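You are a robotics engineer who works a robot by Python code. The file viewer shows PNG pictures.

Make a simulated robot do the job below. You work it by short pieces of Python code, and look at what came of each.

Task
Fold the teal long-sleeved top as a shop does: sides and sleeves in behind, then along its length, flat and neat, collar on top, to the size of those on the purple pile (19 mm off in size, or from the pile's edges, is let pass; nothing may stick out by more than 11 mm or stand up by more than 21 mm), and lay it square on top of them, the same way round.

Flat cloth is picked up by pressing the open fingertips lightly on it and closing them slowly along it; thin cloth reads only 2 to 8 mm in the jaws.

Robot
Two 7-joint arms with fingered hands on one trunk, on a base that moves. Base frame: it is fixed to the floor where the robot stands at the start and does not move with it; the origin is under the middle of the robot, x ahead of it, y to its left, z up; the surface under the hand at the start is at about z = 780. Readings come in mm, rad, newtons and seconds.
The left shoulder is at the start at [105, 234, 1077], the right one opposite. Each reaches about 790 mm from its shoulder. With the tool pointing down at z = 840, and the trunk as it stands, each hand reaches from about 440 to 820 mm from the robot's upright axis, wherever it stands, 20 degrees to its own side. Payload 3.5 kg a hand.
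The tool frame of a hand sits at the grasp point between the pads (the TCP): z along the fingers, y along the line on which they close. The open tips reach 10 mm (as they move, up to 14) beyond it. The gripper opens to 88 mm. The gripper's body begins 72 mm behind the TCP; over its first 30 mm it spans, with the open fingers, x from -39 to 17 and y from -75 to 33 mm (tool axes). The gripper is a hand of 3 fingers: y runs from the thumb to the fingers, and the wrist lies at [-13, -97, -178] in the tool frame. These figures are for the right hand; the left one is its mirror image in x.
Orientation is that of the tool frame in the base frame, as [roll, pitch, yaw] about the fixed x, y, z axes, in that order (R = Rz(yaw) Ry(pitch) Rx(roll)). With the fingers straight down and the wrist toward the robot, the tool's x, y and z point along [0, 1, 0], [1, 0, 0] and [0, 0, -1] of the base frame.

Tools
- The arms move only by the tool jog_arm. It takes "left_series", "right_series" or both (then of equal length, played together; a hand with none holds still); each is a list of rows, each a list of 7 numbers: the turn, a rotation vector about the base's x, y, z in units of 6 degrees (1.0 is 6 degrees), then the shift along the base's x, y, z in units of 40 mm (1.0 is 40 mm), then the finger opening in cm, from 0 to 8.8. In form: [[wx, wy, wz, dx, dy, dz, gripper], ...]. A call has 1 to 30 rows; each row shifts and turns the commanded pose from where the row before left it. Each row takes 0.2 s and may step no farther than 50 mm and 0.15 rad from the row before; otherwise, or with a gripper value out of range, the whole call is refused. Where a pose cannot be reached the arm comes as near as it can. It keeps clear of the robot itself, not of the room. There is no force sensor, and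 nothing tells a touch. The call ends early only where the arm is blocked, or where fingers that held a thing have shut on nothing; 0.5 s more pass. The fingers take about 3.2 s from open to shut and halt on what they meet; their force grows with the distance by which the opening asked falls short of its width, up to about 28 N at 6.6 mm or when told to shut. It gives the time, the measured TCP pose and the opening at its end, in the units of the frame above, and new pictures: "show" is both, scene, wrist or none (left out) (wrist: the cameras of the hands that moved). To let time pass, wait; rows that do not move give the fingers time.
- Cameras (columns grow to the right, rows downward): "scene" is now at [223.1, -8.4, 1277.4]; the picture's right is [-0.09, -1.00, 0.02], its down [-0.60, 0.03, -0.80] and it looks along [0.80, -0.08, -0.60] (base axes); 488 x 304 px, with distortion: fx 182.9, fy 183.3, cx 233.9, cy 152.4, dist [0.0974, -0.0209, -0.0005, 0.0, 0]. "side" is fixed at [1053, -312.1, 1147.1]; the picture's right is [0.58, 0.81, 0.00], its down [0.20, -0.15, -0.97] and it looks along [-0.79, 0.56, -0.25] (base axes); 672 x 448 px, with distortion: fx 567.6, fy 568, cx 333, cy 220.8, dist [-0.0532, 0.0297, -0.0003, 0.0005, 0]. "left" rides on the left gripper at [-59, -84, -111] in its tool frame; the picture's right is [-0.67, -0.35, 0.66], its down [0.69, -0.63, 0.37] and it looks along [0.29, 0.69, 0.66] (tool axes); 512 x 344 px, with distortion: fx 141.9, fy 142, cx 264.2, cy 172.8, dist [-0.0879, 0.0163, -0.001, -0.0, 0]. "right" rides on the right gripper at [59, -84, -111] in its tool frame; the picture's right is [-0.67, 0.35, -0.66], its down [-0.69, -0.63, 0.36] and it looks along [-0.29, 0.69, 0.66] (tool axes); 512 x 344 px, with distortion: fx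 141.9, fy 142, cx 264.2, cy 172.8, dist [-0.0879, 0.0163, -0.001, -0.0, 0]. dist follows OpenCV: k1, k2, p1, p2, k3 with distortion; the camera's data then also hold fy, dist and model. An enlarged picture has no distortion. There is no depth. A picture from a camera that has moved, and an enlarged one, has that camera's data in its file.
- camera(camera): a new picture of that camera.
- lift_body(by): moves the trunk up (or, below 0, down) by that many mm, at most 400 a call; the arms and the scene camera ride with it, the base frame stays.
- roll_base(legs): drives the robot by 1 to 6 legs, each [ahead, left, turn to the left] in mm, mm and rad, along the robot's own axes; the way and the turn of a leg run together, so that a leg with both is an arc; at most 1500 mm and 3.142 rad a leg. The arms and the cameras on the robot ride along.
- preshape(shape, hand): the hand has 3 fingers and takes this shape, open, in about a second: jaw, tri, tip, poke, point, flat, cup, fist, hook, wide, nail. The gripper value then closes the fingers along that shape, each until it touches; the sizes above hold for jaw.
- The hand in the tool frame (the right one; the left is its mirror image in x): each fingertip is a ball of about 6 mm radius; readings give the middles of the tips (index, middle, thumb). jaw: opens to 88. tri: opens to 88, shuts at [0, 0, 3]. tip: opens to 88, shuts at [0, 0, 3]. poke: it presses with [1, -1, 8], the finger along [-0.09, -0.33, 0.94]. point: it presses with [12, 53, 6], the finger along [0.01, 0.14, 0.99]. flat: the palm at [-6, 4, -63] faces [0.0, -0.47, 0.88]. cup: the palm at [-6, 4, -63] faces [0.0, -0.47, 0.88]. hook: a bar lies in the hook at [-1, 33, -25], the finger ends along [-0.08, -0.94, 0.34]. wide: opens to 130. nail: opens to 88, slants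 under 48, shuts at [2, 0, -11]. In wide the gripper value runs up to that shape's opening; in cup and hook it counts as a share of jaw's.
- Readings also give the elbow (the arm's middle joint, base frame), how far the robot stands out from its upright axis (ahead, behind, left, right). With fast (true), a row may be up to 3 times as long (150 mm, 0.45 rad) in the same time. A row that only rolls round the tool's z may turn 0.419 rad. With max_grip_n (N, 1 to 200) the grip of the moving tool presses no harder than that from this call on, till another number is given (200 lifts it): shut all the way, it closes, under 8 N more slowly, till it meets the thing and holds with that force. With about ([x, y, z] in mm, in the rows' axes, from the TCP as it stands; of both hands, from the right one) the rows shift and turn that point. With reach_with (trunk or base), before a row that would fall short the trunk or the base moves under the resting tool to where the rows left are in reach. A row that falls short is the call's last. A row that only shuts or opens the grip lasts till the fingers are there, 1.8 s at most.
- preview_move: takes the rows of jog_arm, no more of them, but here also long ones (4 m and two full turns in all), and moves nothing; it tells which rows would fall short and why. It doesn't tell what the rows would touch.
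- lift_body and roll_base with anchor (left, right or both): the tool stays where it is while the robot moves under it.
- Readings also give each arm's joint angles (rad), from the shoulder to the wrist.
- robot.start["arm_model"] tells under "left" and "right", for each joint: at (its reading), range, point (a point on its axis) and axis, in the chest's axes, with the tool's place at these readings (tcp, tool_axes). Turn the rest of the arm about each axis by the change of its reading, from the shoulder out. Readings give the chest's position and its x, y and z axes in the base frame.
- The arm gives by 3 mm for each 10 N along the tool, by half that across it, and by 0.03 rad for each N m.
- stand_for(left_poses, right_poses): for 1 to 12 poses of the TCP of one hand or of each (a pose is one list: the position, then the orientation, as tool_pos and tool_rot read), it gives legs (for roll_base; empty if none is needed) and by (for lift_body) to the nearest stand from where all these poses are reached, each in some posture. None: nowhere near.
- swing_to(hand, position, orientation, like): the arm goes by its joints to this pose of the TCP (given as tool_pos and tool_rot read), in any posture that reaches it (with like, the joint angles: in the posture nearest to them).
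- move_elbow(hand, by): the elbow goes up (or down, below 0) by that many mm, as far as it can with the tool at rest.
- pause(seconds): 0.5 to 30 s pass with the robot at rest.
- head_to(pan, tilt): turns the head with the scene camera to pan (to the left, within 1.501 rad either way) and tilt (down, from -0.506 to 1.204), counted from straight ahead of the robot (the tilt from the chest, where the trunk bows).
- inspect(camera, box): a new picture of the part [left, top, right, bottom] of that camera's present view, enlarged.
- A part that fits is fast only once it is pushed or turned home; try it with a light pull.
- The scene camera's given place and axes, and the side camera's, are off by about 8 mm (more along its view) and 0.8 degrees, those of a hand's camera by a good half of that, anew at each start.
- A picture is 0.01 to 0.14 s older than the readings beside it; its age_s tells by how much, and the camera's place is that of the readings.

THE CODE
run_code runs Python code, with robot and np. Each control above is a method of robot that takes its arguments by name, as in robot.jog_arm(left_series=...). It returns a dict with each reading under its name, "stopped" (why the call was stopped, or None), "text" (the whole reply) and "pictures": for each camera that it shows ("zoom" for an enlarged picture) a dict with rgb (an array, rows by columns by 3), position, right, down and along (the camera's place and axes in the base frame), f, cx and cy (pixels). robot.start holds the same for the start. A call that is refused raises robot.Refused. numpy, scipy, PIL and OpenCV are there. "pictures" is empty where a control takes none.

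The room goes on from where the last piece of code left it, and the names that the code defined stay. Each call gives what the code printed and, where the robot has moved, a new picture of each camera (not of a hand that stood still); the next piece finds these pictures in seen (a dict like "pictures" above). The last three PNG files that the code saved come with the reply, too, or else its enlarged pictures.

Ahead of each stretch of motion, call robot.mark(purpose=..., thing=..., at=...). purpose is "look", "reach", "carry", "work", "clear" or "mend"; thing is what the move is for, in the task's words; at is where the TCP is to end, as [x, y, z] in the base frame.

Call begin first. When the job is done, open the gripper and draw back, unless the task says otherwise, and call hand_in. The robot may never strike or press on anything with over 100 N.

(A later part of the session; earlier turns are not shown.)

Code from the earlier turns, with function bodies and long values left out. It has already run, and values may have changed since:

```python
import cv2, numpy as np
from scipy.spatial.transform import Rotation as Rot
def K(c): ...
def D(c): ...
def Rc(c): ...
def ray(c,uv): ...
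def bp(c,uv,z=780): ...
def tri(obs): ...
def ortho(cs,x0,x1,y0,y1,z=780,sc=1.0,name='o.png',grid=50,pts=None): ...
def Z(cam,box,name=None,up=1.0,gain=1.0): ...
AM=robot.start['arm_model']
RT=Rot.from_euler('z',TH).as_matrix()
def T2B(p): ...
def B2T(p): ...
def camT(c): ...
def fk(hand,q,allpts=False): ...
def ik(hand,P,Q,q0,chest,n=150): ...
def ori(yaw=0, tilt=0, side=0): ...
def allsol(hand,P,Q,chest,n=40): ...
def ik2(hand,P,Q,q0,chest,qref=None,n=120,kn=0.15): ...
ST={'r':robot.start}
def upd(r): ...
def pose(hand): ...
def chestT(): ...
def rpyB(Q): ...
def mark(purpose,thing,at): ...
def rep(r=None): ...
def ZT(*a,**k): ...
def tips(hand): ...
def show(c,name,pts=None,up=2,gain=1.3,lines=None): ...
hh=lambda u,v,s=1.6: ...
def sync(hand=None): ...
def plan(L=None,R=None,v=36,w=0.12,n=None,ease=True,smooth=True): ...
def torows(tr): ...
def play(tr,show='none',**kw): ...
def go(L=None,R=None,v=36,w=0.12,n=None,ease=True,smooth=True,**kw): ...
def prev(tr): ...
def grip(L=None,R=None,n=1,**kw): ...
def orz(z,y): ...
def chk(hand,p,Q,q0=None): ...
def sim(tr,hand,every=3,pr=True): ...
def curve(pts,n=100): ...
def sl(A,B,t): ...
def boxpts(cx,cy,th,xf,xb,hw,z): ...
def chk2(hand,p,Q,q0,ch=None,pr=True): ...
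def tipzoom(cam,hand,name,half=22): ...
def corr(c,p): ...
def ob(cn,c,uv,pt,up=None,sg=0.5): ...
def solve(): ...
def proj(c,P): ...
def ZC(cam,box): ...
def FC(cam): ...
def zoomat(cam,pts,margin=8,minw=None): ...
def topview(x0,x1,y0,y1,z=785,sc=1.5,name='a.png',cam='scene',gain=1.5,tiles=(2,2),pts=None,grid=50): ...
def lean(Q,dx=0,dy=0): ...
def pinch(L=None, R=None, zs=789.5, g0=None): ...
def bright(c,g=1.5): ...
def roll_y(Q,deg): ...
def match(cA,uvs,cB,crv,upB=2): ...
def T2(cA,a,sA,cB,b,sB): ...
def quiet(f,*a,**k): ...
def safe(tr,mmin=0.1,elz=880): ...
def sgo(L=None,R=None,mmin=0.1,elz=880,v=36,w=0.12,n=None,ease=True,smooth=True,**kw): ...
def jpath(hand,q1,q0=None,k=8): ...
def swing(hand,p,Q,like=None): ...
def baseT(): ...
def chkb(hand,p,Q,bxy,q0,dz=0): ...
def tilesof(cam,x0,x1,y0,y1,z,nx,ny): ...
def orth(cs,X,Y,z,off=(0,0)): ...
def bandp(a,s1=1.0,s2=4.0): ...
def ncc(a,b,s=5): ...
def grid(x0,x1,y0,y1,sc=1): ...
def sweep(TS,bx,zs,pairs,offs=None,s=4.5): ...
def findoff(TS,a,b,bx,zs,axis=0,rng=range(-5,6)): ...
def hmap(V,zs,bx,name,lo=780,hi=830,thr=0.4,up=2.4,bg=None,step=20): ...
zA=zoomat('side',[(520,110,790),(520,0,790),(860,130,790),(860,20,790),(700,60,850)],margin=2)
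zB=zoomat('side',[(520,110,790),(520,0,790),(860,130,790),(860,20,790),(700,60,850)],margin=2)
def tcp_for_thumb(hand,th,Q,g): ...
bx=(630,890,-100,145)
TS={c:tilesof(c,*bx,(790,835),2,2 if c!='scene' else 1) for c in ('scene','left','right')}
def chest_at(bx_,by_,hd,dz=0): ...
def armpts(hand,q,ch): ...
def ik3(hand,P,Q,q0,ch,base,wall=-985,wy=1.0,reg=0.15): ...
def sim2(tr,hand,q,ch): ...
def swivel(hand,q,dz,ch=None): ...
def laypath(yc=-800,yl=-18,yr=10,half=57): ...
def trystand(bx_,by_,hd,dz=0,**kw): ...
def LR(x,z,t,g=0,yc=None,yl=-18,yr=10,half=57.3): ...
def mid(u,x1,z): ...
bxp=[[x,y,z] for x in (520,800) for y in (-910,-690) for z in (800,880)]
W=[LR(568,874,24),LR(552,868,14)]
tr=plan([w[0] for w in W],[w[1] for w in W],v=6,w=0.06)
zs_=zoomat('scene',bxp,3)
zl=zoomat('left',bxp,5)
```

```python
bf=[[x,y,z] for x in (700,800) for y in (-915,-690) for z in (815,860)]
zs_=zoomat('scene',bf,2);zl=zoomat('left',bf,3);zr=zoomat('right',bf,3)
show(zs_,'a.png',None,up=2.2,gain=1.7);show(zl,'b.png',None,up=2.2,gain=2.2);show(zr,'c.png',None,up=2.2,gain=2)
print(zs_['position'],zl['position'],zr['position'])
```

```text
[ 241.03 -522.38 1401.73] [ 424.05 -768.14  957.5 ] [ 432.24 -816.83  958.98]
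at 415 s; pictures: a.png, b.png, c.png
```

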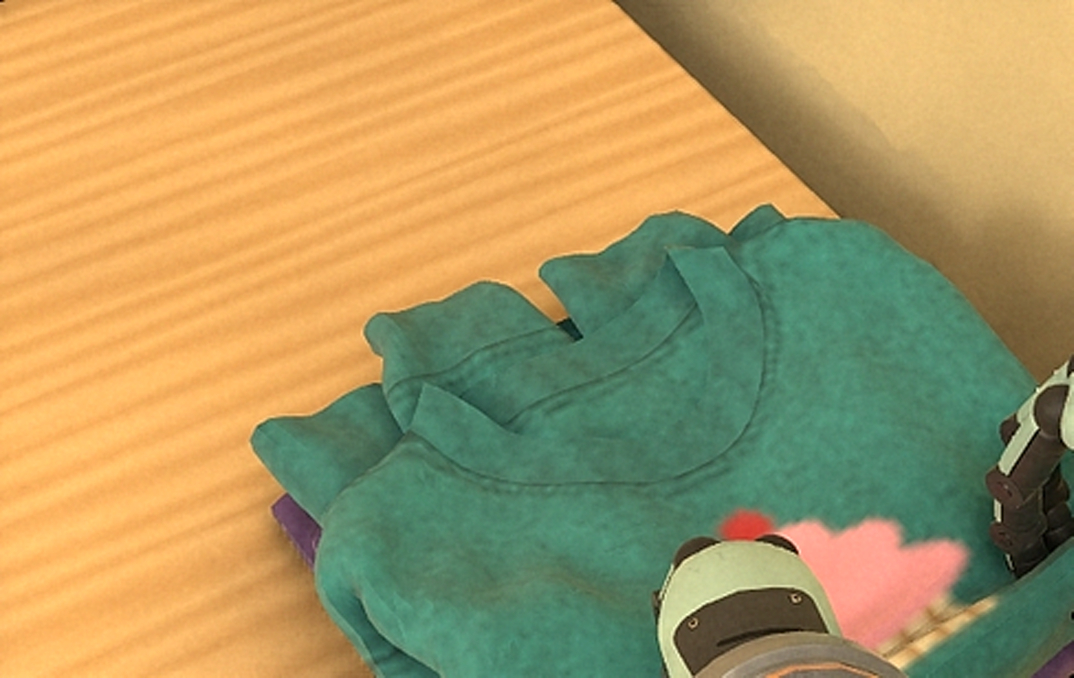

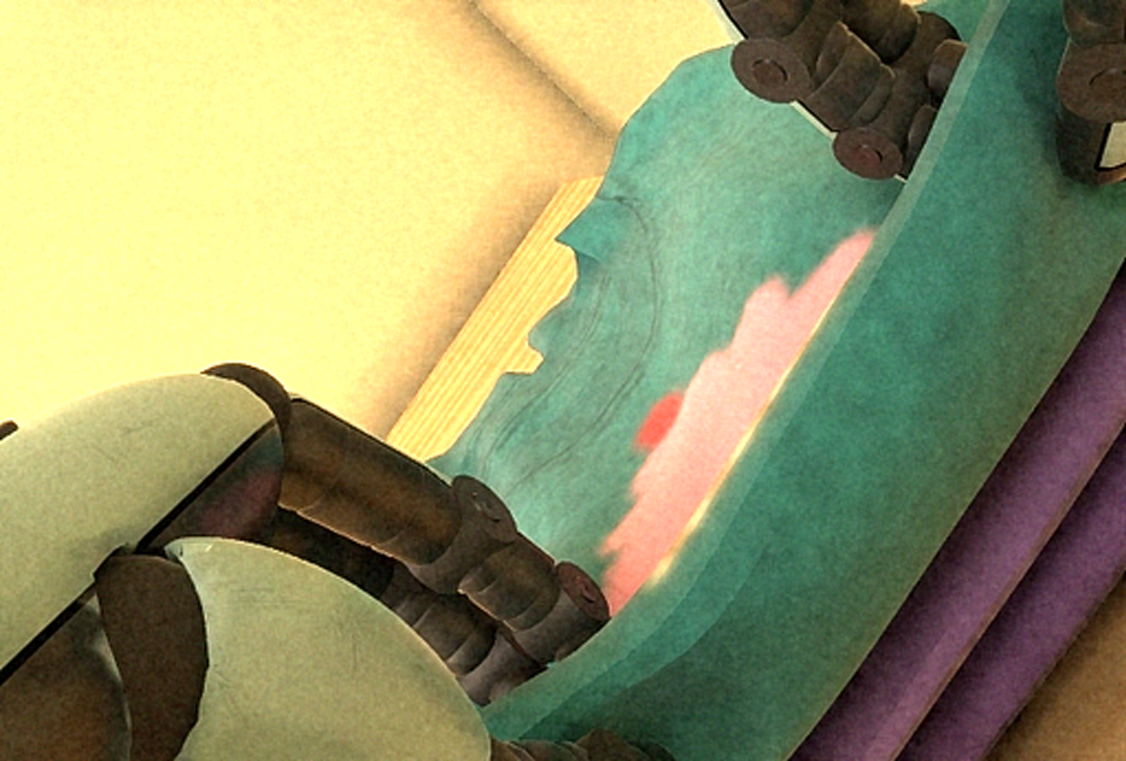

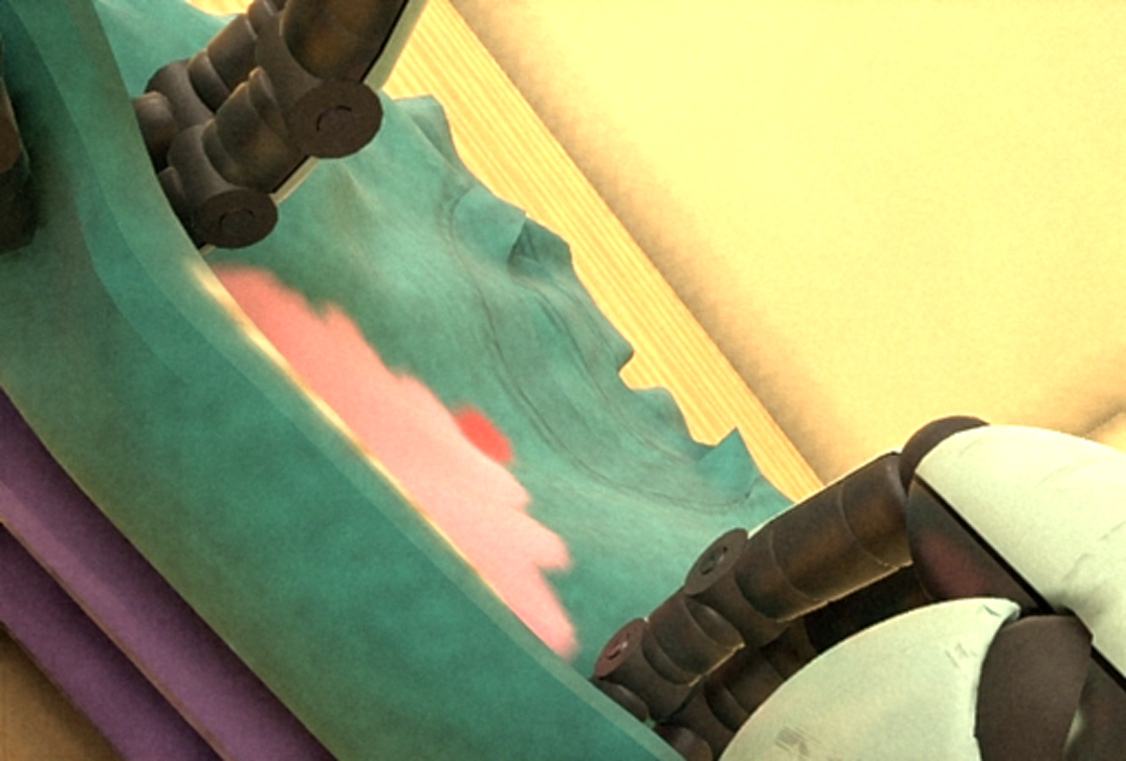

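```python
u=2.2
print('collar R tip');T2(zs_,(665,248),u,zl,(555,239),u);T2(zs_,(665,248),u,zr,(737,428),u)
print('collar L tip');T2(zs_,(425,381),u,zr,(526,213),u)
print('cherry');T2(zs_,(748,530),u,zl,(660,420),u);T2(zs_,(748,530),u,zr,(483,434),u)
print('R cuff inner');T2(zs_,(545,264),u,zl,(530,335),u);T2(zs_,(545,264),u,zr,(667,390),u)
print('L cuff inner');T2(zs_,(490,282),u,zl,(503,375),u);T2(zs_,(490,282),u,zr,(633,352),u)
print('L cuff outer');T2(zs_,(372,317),u,zr,(570,245),u)
print('hem L');T2(zs_,(262,422),u,zr,(435,98),u)
print('collar front seam');T2(zs_,(660,485),u,zl,(625,400),u)
print('print R tip');T2(zs_,(968,550),u,zl,(870,232),u);T2(zs_,(968,550),u,zr,(574,655),u)
print('R shoulder');T2(zs_,(865,224),u,zl,(625,125),u);T2(zs_,(930,262),u,zl,(685,60),u)
```

```text
collar R tip
(665, 248) (555, 239) [ 735.6 -839.2  866.4] [0.2 0.2]
(665, 248) (737, 428) [ 734.9 -838.5  867. ] [0.1 0.1]
collar L tip
(425, 381) (526, 213) [ 732.3 -746.4  857.7] [0.8 0.8]
cherry
(748, 530) (660, 420) [ 629.4 -799.7  852.2] [0.3 0.3]
(748, 530) (483, 434) [ 627.2 -797.8  854. ] [1.2 1.2]
R cuff inner
(545, 264) (530, 335) [ 773.6 -815.1  842.2] [0.3 0.3]
(545, 264) (667, 390) [ 772.4 -814.4  843.6] [0.3 0.3]
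L cuff inner
(490, 282) (503, 375) [ 779.1 -797.1  839.6] [1.1 1.1]
(490, 282) (633, 352) [ 778.  -795.9  840.5] [0.4 0.4]
L cuff outer
(372, 317) (570, 245) [ 780.  -752.6  845.9] [0.8 0.8]
hem L
(262, 422) (435, 98) [ 749.6 -697.3  851.9] [0.9 0.9]
collar front seam
(660, 485) (625, 400) [ 671.3 -799.4  840.1] [5.4 5.4]
print R tip
(968, 550) (870, 232) [ 578.4 -842.5  865.4] [0.2 0.2]
(968, 550) (574, 655) [ 577.9 -841.9  865.6] [0.6 0.6]
R shoulder
(865, 224) (625, 125) [ 689.7 -874.7  886.2] [10.2 10.2]
(930, 262) (685, 60) [ 664.  -884.3  888.5] [6.4 6.4]
at 415 s; pictures: none, as the robot has not moved
```

```python
W=[LR(541,868,14)]
sgo([w[0] for w in W],[w[1] for w in W],v=5,w=0.06)
zs_=zoomat('scene',bf,2);zl=zoomat('left',bf,3);zr=zoomat('right',bf,3)
show(zs_,'a.png',None,up=2.2,gain=1.7);show(zl,'b.png',None,up=2.2,gain=2.2);show(zr,'c.png',None,up=2.2,gain=2)
```

```text
left max ep 0.0 er 0.000 min margin 0.38 min elbow z 987 end q [ 0.81 -0.02 -0.92  1.38  0.29 -1.83  1.85] el [ 421. -404.  987.]
right max ep 0.0 er 0.000 min margin 0.94 min elbow z 1000 end q [ 0.56  0.65 -0.48  1.58  1.15 -0.95  0.12] el [ 121. -896. 1000.]
rows 4 OK
left at [ 541.2 -743.3  868.9] err [0.2 0.4 0.9] 0.006 w 6.8 t 420.1
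right at [ 540.4 -857.9  869. ] err [-0.6  0.4  1. ] 0.006 w 10.5 t 420.1
at 420 s; pictures: scene, right, left, side, a.png, b.png, c.png
```

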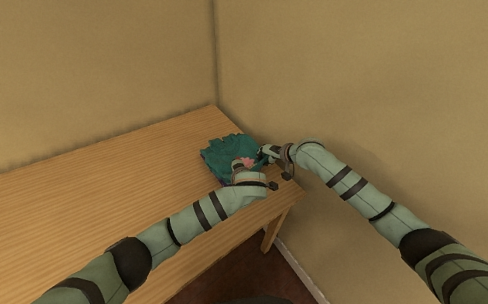

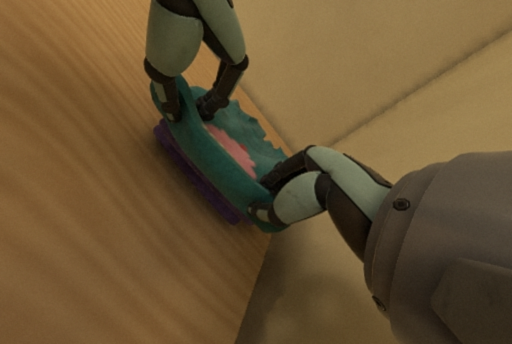

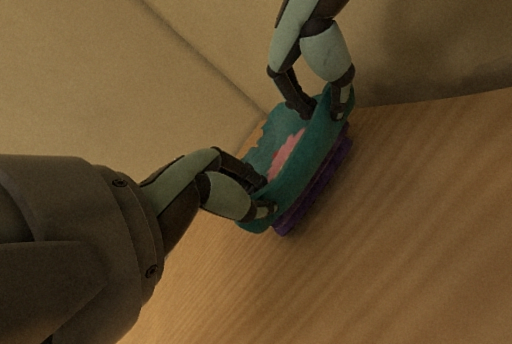

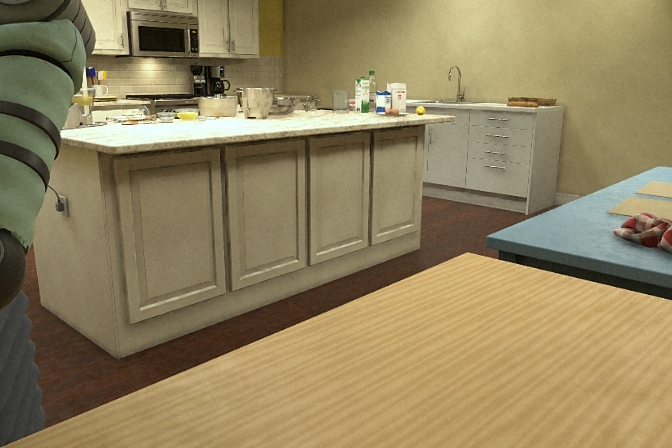

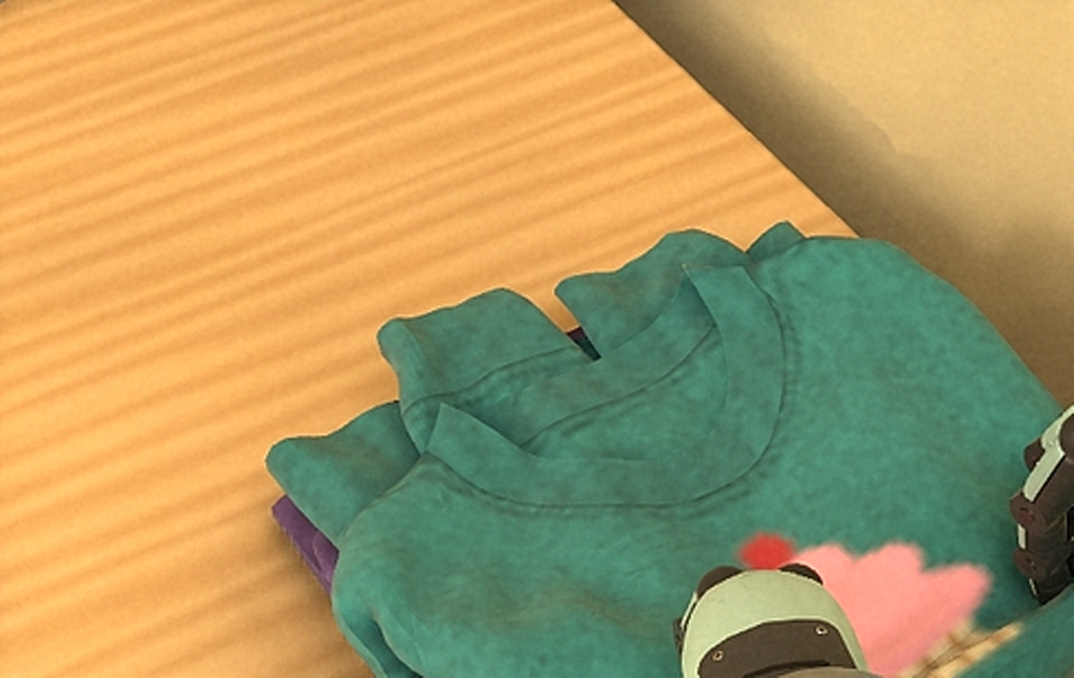

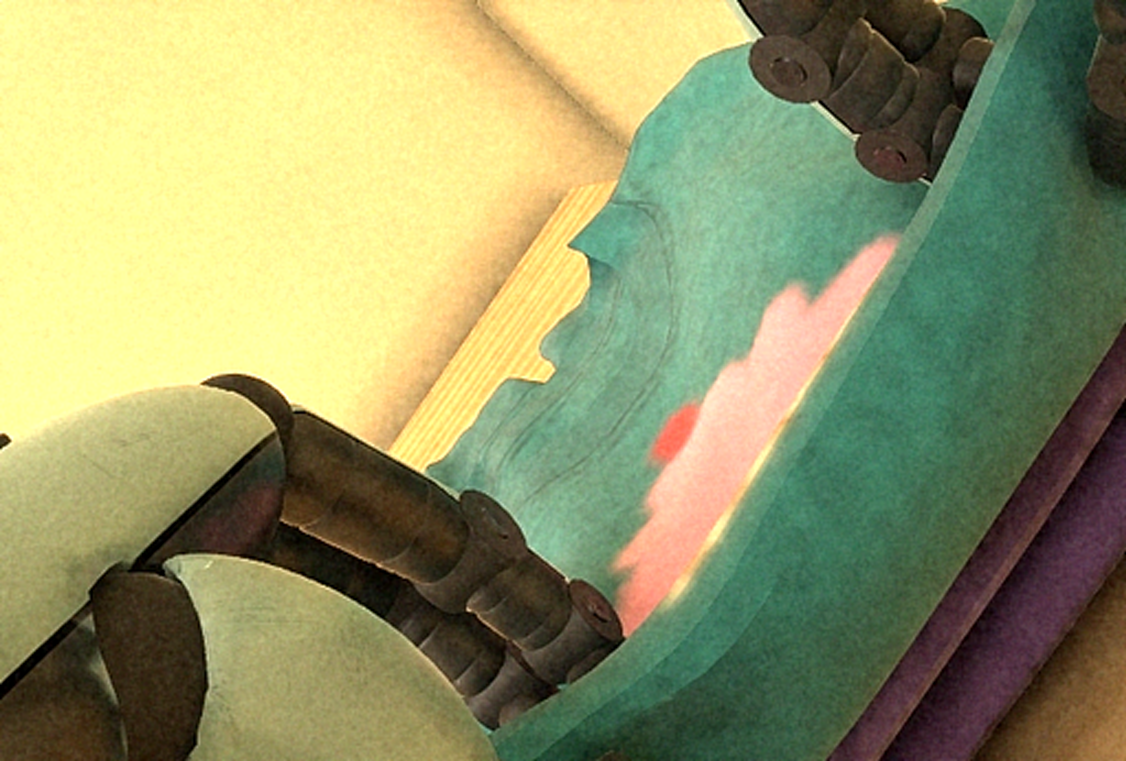

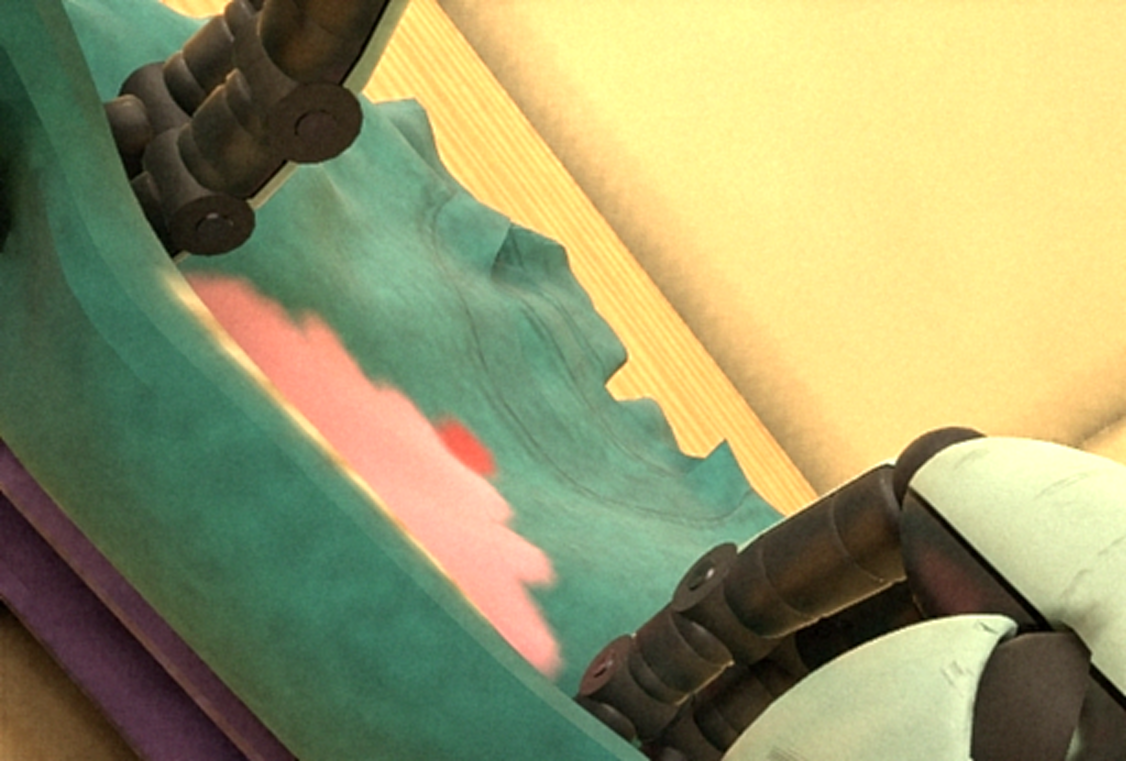

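```python
W=[LR(558,870,28),LR(580,877,40)]
sgo([w[0] for w in W],[w[1] for w in W],v=6,w=0.07)
zs_=zoomat('scene',bf,2);z2=zoomat('scene',bxp,3);zl=zoomat('left',bxp,3)
show(zs_,'a.png',None,up=2.2,gain=1.7);show(zl,'c.png',None,up=2,gain=2.2)
topview(500,840,-970,-630,z=850,sc=2.5,name='b.png',gain=1.7,tiles=(1,1),grid=20)
```

```text
left max ep 0.0 er 0.000 min margin 0.40 min elbow z 991 end q [ 0.87  0.07 -1.2   1.29 -0.07 -1.74  2.16] el [ 442. -392.  996.]
right max ep 0.0 er 0.000 min margin 0.94 min elbow z 981 end q [ 0.49  0.59 -0.49  1.42  1.56 -0.32 -0.71] el [ 112. -878.  981.]
rows 9 OK
left at [ 579.7 -743.4  877.7] err [-0.3  0.3  0.7] 0.006 w 7.0 t 422.3
right at [ 579.1 -858.5  877.5] err [-0.9 -0.2  0.5] 0.002 w 10.8 t 422.3
at 424 s; pictures: scene, right, left, side, a.png, c.png, b.png
```

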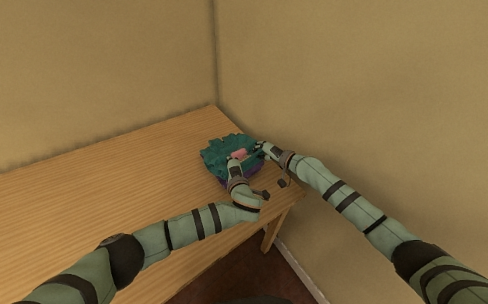

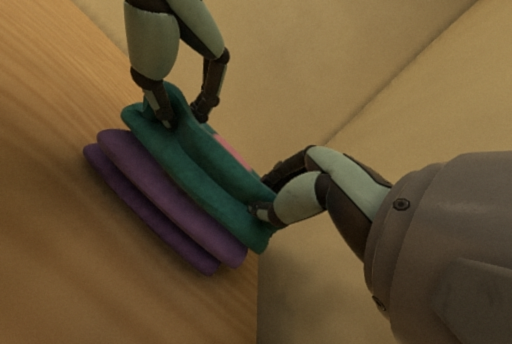

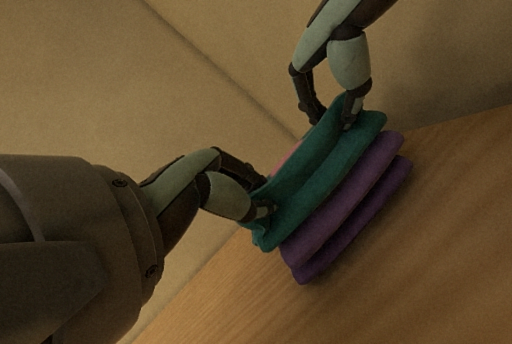

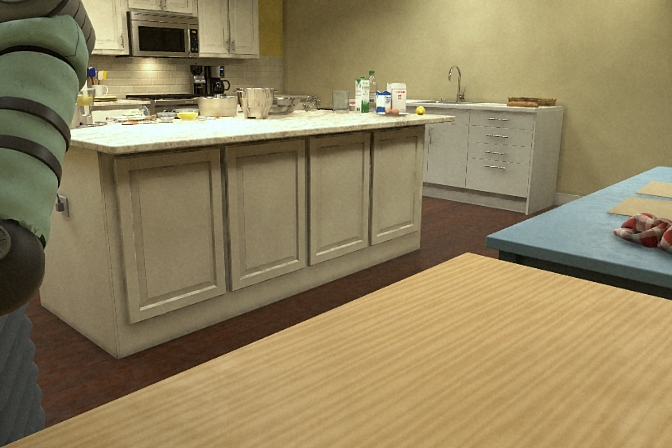

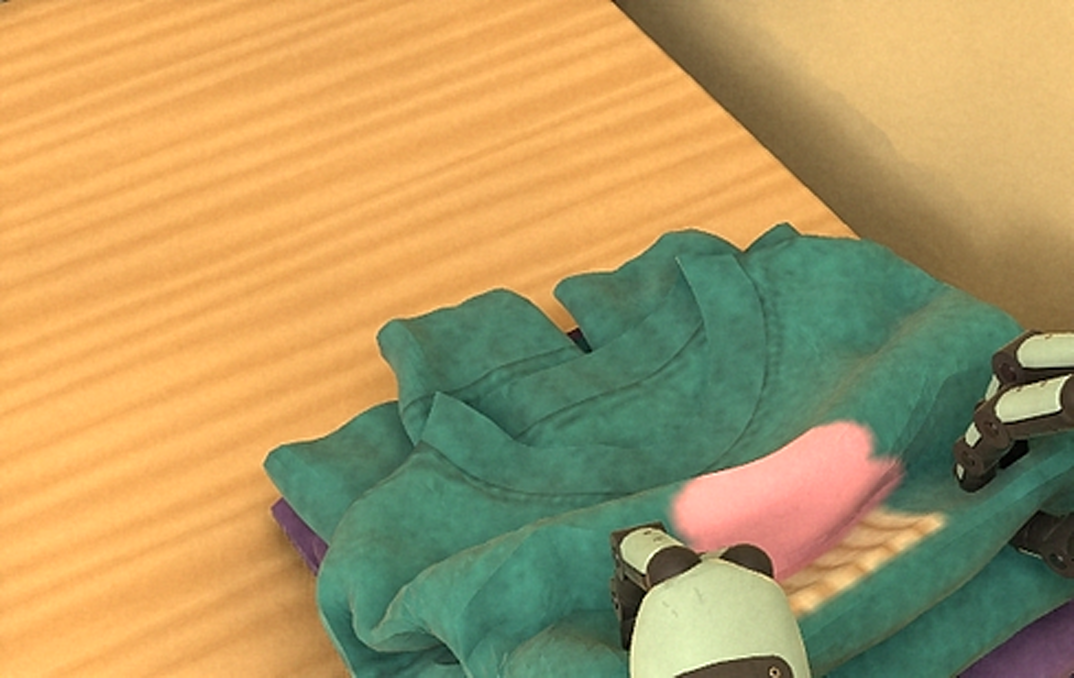

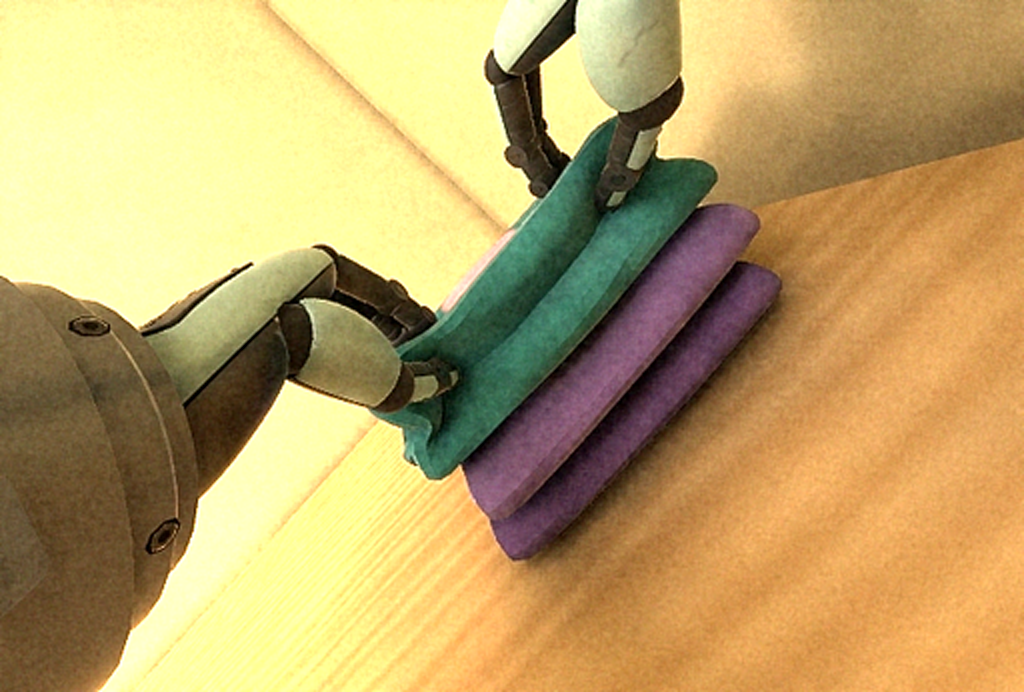

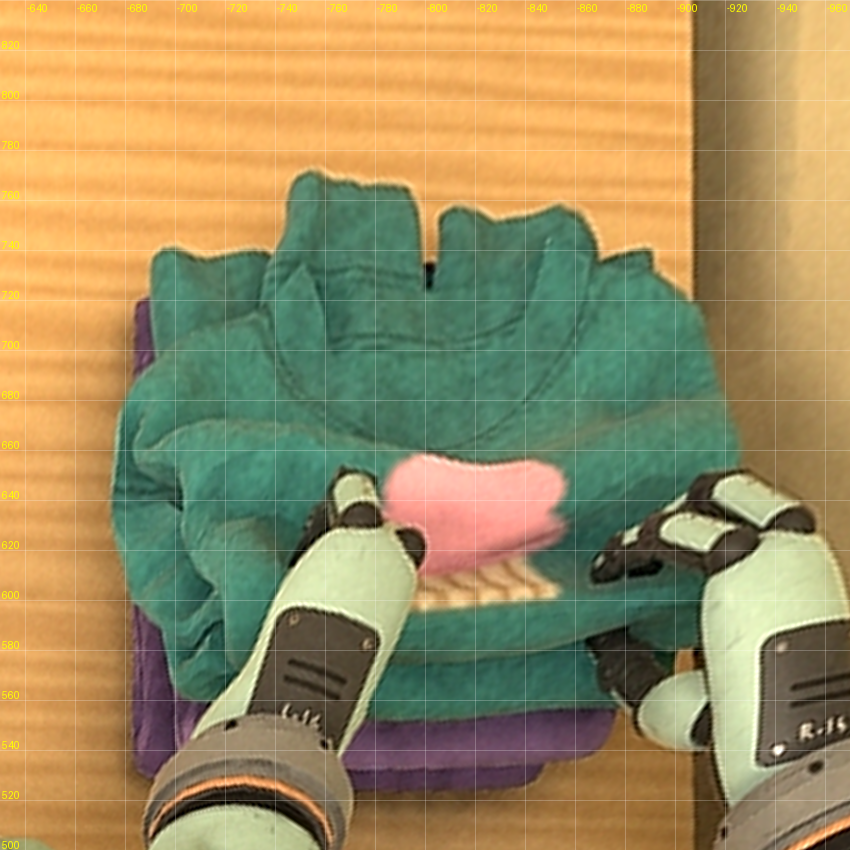

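```python
mark('carry','teal long-sleeved top',[549,-801,862])
W=[LR(560,869,38),LR(548,861,38)]
sgo([w[0] for w in W],[w[1] for w in W],v=7,w=0.07)
mark('clear','teal long-sleeved top',[505,-801,935])
W=[LR(548,862,38,g=3.6)]
sgo([w[0] for w in W],[w[1] for w in W],n=6,ease=False)
W=[LR(524,893,36,g=4.2),LR(520,945,25,g=4.5)]
tr=plan([w[0] for w in W],[w[1] for w in W],v=14,w=0.07)
for h in tr:
    o=sim2(tr,h,np.array(ST['r'][h+'_joint angles']),chestT());print(h,'ely',min(a[4][1] for a in o),'wy',min(a[5][1] for a in o))
if safe(tr): play(tr)
rep()
z2=zoomat('scene',bxp,3);zl=zoomat('left',bxp,3);zr=zoomat('right',bxp,3)
show(z2,'a.png',None,up=2.2,gain=1.7);show(zl,'b.png',None,up=2,gain=2.2);show(zr,'c.png',None,up=2,gain=2)
```

```text
left max ep 0.0 er 0.000 min margin 0.42 min elbow z 983 end q [ 0.81  0.02 -1.2   1.3  -0.09 -1.77  2.16] el [ 422. -394.  983.]
right max ep 0.0 er 0.000 min margin 0.99 min elbow z 976 end q [ 0.41  0.63 -0.48  1.5   1.49 -0.33 -0.65] el [  83. -879.  976.]
rows 7 OK
left at [ 547.4 -743.2  862.2] err [-0.6  0.5  1.2] 0.006 w 7.0 t 426.0
right at [ 547.4 -858.   861.5] err [-0.6  0.3  0.5] 0.004 w 10.8 t 426.0
left max ep 0.0 er 0.000 min margin 0.42 min elbow z 981 end q [ 0.8   0.02 -1.19  1.3  -0.1  -1.77  2.15] el [ 421. -393.  982.]
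right max ep 0.0 er 0.000 min margin 1.01 min elbow z 976 end q [ 0.41  0.63 -0.48  1.5   1.49 -0.33 -0.64] el [  83. -880.  977.]
rows 6 OK
left at [ 547.6 -742.9  862.6] err [-0.4  0.8  0.6] 0.004 w 35.1 t 428.5
right at [ 547.4 -857.9  862.4] err [-0.6  0.4  0.4] 0.004 w 34.3 t 428.5
left ely -408.6519267881832 wy -681.2859470724252
right ely -909.5623804320153 wy -903.050147485106
left max ep 0.0 er 0.000 min margin 0.35 min elbow z 977 end q [ 0.8  -0.05 -0.94  1.58  0.2  -2.04  1.89] el [ 413. -409.  986.]
right max ep 0.0 er 0.000 min margin 0.69 min elbow z 977 end q [ 0.46  0.75 -0.35  1.83  1.17 -0.89  0.15] el [  81. -910. 1005.]
rows 9 OK
left at [ 519.6 -743.1  945.5] err [-0.4  0.6  0.5] 0.004 w 43.7 t 431.2
right at [ 519.3 -858.   946.1] err [-0.7  0.3  1.1] 0.007 w 43.7 t 431.2
t 431.2 stopped None
left [ 519.6 -743.1  945.5] y [ 0.86 -0.28  0.43] z [ 0.41 -0.13 -0.9 ] w 43.7 q [ 0.84 -0.02 -0.98  1.6   0.27 -2.09  1.96] el [ 424. -407.  992.]
right [ 519.3 -858.   946.1] y [0.89 0.15 0.43] z [ 0.42  0.07 -0.9 ] w 43.7 q [ 0.45  0.75 -0.35  1.85  1.16 -0.9   0.17] el [  78. -908. 1006.]
at 431 s; pictures: scene, right, left, side, a.png, b.png, c.png
```

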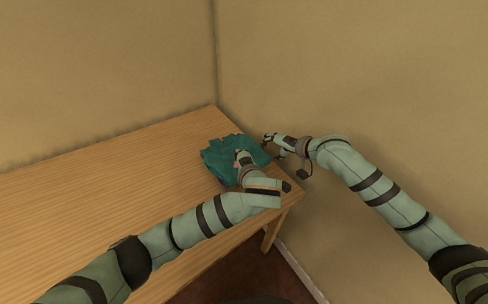

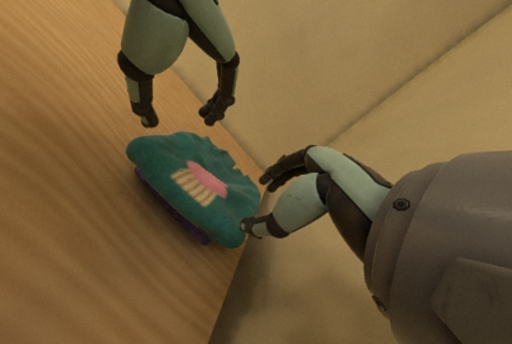

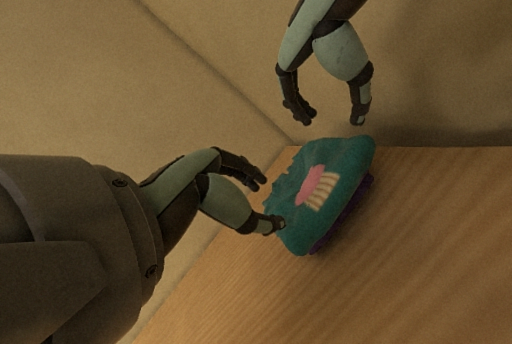

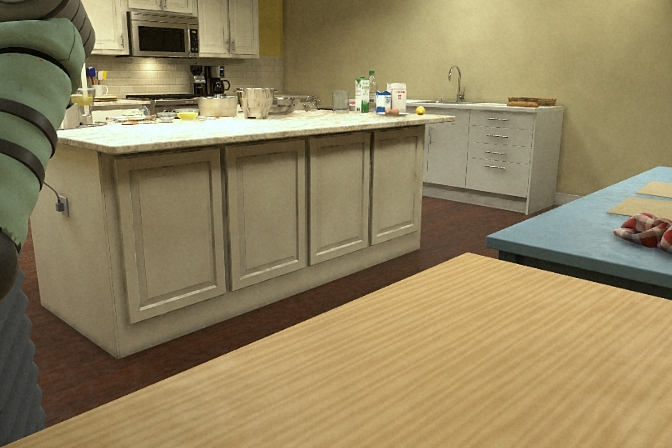

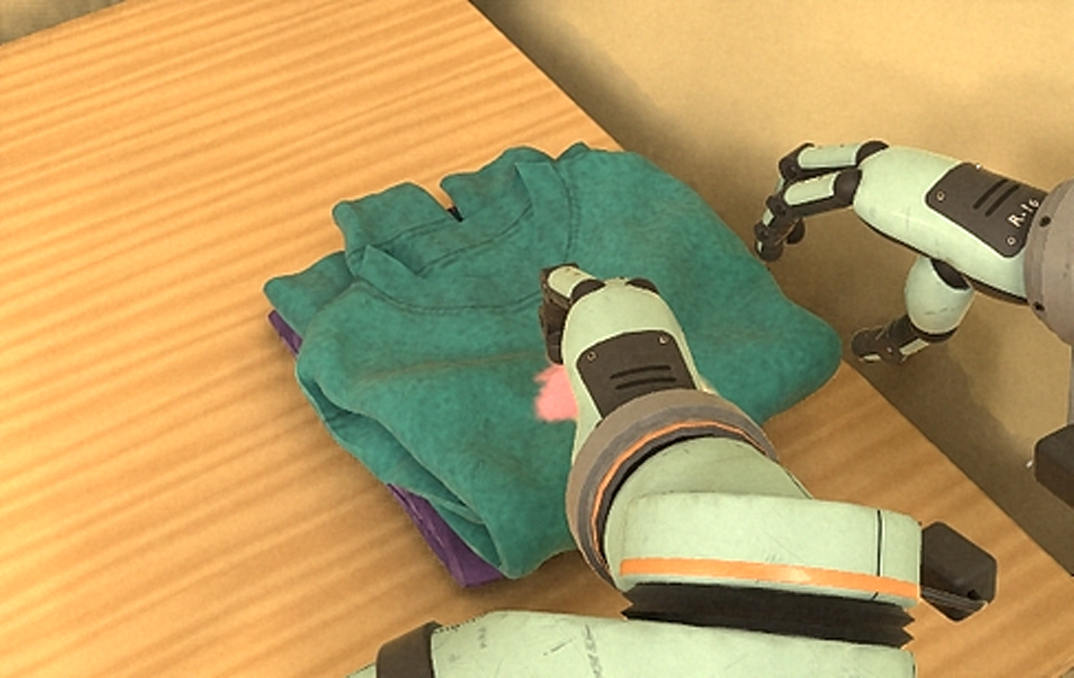

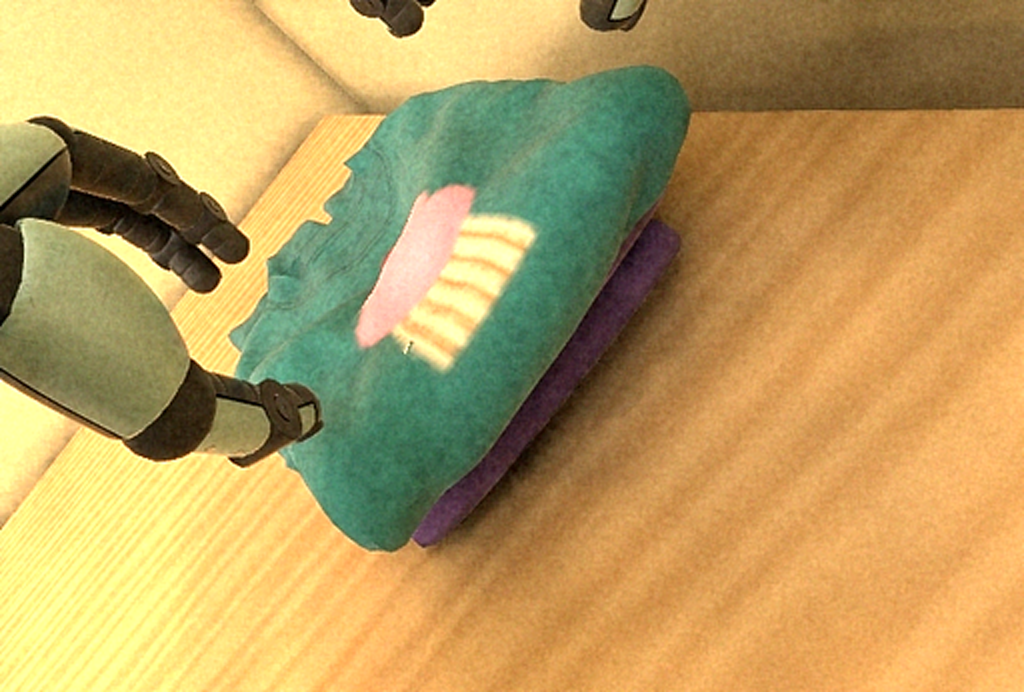

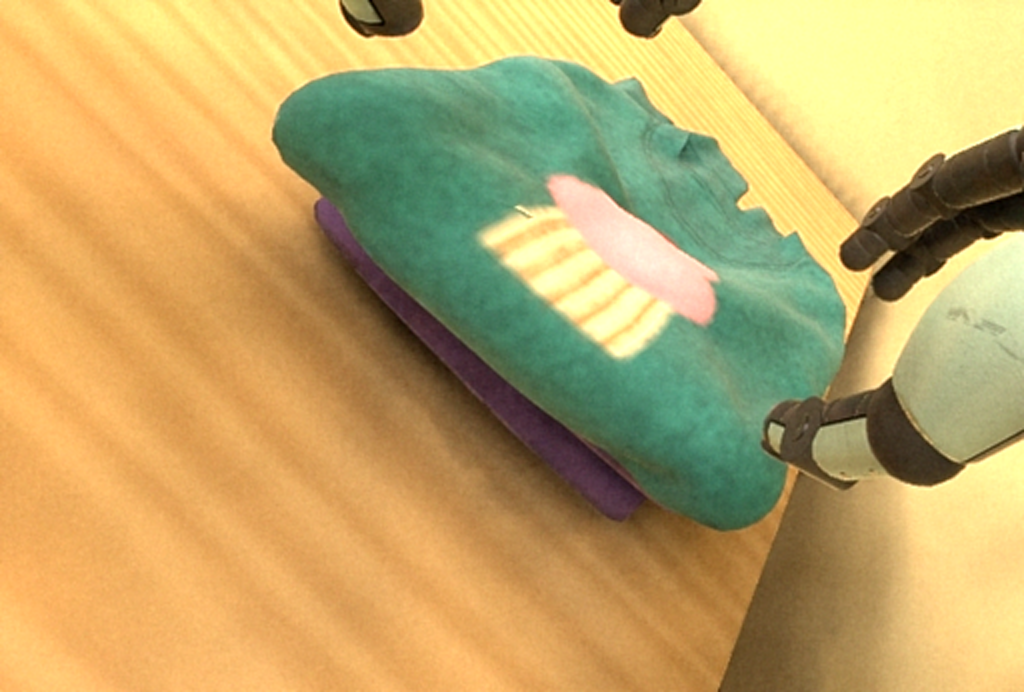

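```python
cs=FC('scene');cl=FC('left');cr=FC('right')
pc=[[1250,-990,820],[1250,-990,1100]]
w1=zoomat('scene',pc,25);w2=zoomat('left',pc,25);w3=ZC('scene',[240,170,400,290])
show(w1,'a.png',None,up=1.6,gain=1.3);show(w2,'b.png',None,up=1.6,gain=1.6);show(w3,'c.png',None,up=1.6,gain=1.5)
```

```text
at 431 s; pictures: a.png, b.png, c.png
```

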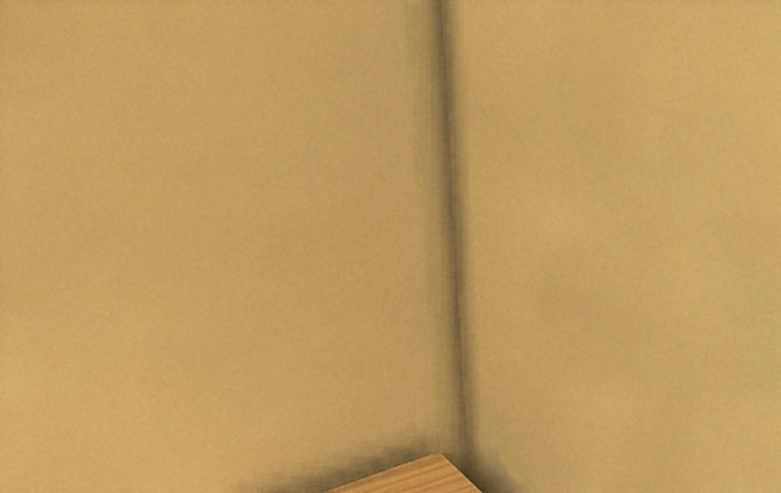

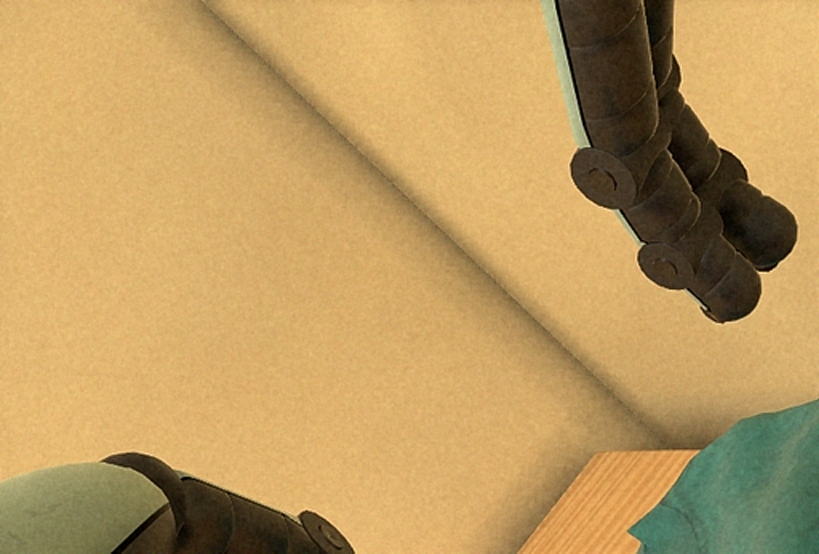

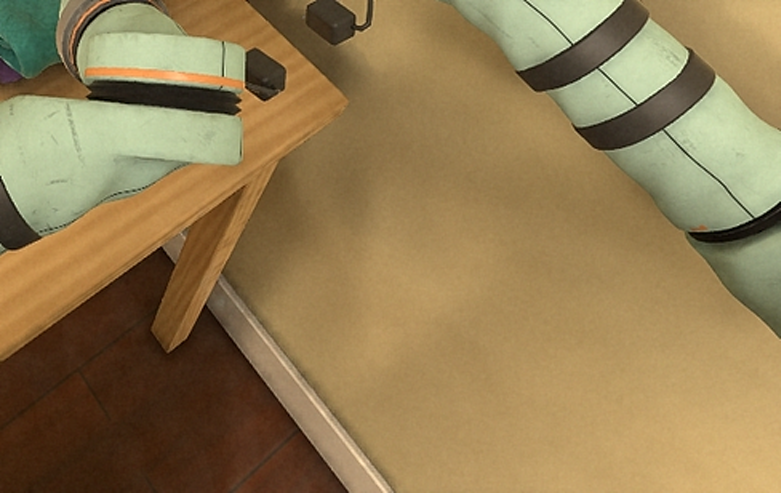

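```python
def xi(c1,p1,c2,p2,s=1.6):
    d1=ray(c1,hh(*p1,s))[0][:2];d2=ray(c2,hh(*p2,s))[0][:2]
    t=np.linalg.solve(np.c_[d1,-d2],(c2['position']-c1['position'])[:2]);return c1['position'][:2]+t[0]*d1
print(xi(w1,(463,440),w2,(640,420)),xi(w1,(442,10),w2,(215,10)))
T2(w1,(440,454),1.6,w2,(597,452),1.6)
print('skirting foot',bp(w3,hh(345,488),0).round(),bp(w3,hh(207,305),0).round())
print('leg foot',bp(w3,hh(168,352),0).round(),'table corner',bp(w3,hh(347,101),780).round(),bp(w1,hh(440,454),780).round(), bp(w2,hh(597,452),780).round())
```

```text
[ 1150.98 -1019.14] [ 1123.67 -1009.9 ]
(440, 454) (597, 452) [1097.4 -956.3  776.8] [0.3 0.3]
skirting foot [[ 122. -995.    0.]] [[ 425. -996.    0.]]
leg foot [[ 407. -895.    0.]] table corner [[ 382. -954.  780.]] [[1093. -954.  780.]] [[1088. -954.  780.]]
at 431 s; pictures: none, as the robot has not moved
```

```python
qs={h:np.array(ST['r'][h+'_joint angles']) for h in ('left','right')}
ch=chestT();print(ch)
for h in qs:
    p,Rr,sh,el,wr=armpts(h,qs[h],ch);print(h,sh.round(),el.round(),wr.round(),np.linalg.norm(sh-el),np.linalg.norm(el-wr),np.linalg.norm(wr-p))
    print(np.round(AM[h]['range'],2).tolist())
print(ST['r']['trunk travel left (down, up)'],robot.start['chest position'],robot.start['chest axes'],robot.start['trunk travel left (down, up)'])
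```

```text
(array([ 117.66, -450.67, 1207.5 ]), array([[ 0.89, -0.45, -0.08],
       [ 0.46,  0.89,  0.  ],
       [ 0.07, -0.04,  1.  ]]))
left [ 272. -262. 1211.] [ 422. -408.  993.] [ 365. -680. 1067.] 302.502742198307 287.2836704572947 202.9308364735492
[[-1.15, 2.97], [-0.4, 2.57], [-2.57, 2.57], [0.03, 2.51], [-2.86, 2.86], [-2.86, 2.86], [-3.0, 3.0]]
right [  48. -685. 1206.] [  77. -909. 1005.] [ 357. -897. 1068.] 302.4256501340094 287.28436398772004 202.95169083759995
[[-1.15, 2.97], [-0.4, 2.57], [-2.57, 2.57], [0.03, 2.51], [-2.86, 2.86], [-2.86, 2.86], [-3.0, 3.0]]
[-282.0, 172.0] [45.7, 0.7, 1069.5] [[0.9703, -0.0002, -0.2417], [0.0, 1.0, -0.0007], [0.2417, 0.0007, 0.9703]] [-152.0, 302.0]
at 431 s; pictures: none, as the robot has not moved
```

```python
def chest2(bx_,by_,hd,z):
    u=(1207.5-z)/138;f=-1+46.7*u;pt=np.radians(4.5+9.5*u)
    Rm=Rot.from_euler('z',hd,degrees=True).as_matrix()@Rot.from_euler('y',pt).as_matrix()
    return np.array([bx_+f*np.cos(np.radians(hd)),by_+f*np.sin(np.radians(hd)),z]),Rm.T
def evalstand(bx_,by_,hd,z,P,verbose=True):
    ch=chest2(bx_,by_,hd,z);s=f'{bx_},{by_},{hd},{z}:'
    for h in P:
        q=np.array(ST['r'][h+'_joint angles'])
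        for p,Q in P[h]:
            q,ep,m,el,wr,sh=ik3(h,np.array(p,float),Q,q,ch,(bx_,by_,hd),wall=-1000)
            s+='\n    %s %s ep %.0f m %.2f d %.0f el %s wr %s q %s'%(h[0],p,ep,m,np.linalg.norm(wr-sh),el.round(),wr.round(),q.round(1))
    print(s)
P={'left':[([690,-715,856],ori(-12,0)),([738,-732,866],ori(-12,0))],'right':[([700,-885,862],ori(4,0)),([745,-868,870],ori(4,0))]}
for a in [(118,-453,-27,1070),(118,-453,-27,1010),(130,-520,-15,1070),(130,-520,-15,1130),(140,-560,-10,1130)]: evalstand(*a,P)
def pl(p,Q):
    return [float(x) for x in T2B(p)]+[float(x) for x in Rot.from_matrix(RT@Q).as_euler('xyz')]
print(robot.stand_for(left_poses=[pl(*a) for a in P['left']],right_poses=[pl(*a) for a in P['right']])['text'])
```

```text
118,-453,-27,1070:
    l [690, -715, 856] ep 0 m 0.47 d 486 el [ 512. -444.  899.] wr [ 598. -682. 1034.] q [ 1.2  0.1 -0.4  1.4  0.7 -2.2  1.6]
    l [738, -732, 866] ep 0 m 0.53 d 526 el [ 535. -455.  942.] wr [ 646. -699. 1044.] q [ 1.3  0.1 -0.4  1.1  0.7 -2.   1.5]
    r [700, -885, 862] ep 0 m 0.89 d 539 el [ 326. -888.  971.] wr [ 604. -904. 1040.] q [ 1.3  0.5 -0.5  1.   1.3 -1.5  0.4]
    r [745, -868, 870] ep 0 m 0.63 d 574 el [ 367. -845. 1012.] wr [ 649. -887. 1048.] q [ 1.5  0.4 -0.5  0.7  1.3 -1.3  0.2]
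118,-453,-27,1010:
    l [690, -715, 856] ep 0 m 0.38 d 465 el [ 579. -435.  890.] wr [ 598. -682. 1034.] q [ 1.4  0.3 -0.6  1.5  1.3 -2.5  2. ]
    l [738, -732, 866] ep 0 m 0.65 d 506 el [ 586. -446.  923.] wr [ 646. -699. 1044.] q [ 1.5  0.3 -0.6  1.3  1.1 -2.2  1.8]
    r [700, -885, 862] ep 0 m 0.89 d 518 el [ 348. -895.  911.] wr [ 604. -904. 1040.] q [ 1.4  0.5 -0.3  1.2  1.3 -1.8  0.5]
    r [745, -868, 870] ep 0 m 0.80 d 554 el [ 380. -865.  949.] wr [ 649. -887. 1048.] q [ 1.6  0.4 -0.3  0.9  1.2 -1.6  0.4]
130,-520,-15,1070:
    l [690, -715, 856] ep 0 m 0.42 d 479 el [ 504. -447.  899.] wr [ 598. -682. 1034.] q [ 1.2  0.  -0.5  1.4  0.8 -2.2  1.6]
    l [738, -732, 866] ep 0 m 0.45 d 521 el [ 526. -459.  942.] wr [ 646. -699. 1044.] q [ 1.3  0.  -0.5  1.2  0.8 -2.   1.5]
    r [700, -885, 862] ep 0 m 0.81 d 460 el [ 365. -905.  881.] wr [ 604. -904. 1040.] q [ 1.   0.4 -0.   1.6  1.1 -2.   0.6]
    r [745, -868, 870] ep 0 m 0.77 d 497 el [ 397. -889.  910.] wr [ 649. -887. 1048.] q [ 1.1  0.4 -0.1  1.3  1.  -1.8  0.6]
130,-520,-15,1130:
    l [690, -715, 856] ep 0 m 0.47 d 505 el [ 491. -426.  961.] wr [ 598. -682. 1034.] q [ 1.1  0.1 -0.6  1.3  0.7 -1.9  1.5]
    l [738, -732, 866] ep 0 m 0.45 d 546 el [ 507. -451. 1005.] wr [ 646. -699. 1044.] q [ 1.3  0.  -0.6  1.   0.7 -1.6  1.4]
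    r [700, -885, 862] ep 0 m 0.78 d 488 el [ 338. -895.  933.] wr [ 604. -904. 1040.] q [ 0.9  0.4 -0.1  1.4  1.  -1.7  0.5]
    r [745, -868, 870] ep 0 m 0.74 d 524 el [ 374. -878.  965.] wr [ 649. -887. 1048.] q [ 1.   0.3 -0.1  1.1  0.9 -1.6  0.4]
140,-560,-10,1130:
    l [690, -715, 856] ep 0 m 0.46 d 490 el [ 485. -431.  951.] wr [ 598. -682. 1034.] q [ 1.1  0.1 -0.7  1.4  0.7 -1.9  1.5]
    l [738, -732, 866] ep 0 m 0.44 d 533 el [ 504. -455.  993.] wr [ 646. -699. 1044.] q [ 1.2  0.  -0.7  1.1  0.7 -1.7  1.4]
    r [700, -885, 862] ep 0 m 0.68 d 451 el [ 353. -895.  900.] wr [ 604. -904. 1040.] q [ 0.8  0.3  0.1  1.6  0.9 -1.9  0.5]
    r [745, -868, 870] ep 0 m 0.66 d 488 el [ 388. -886.  928.] wr [ 649. -887. 1048.] q [ 0.9  0.3  0.   1.4  0.9 -1.7  0.5]
legs: [[150.0, -75.0, 0.0]]
by: -100.0
at 431 s; pictures: scene, side
```

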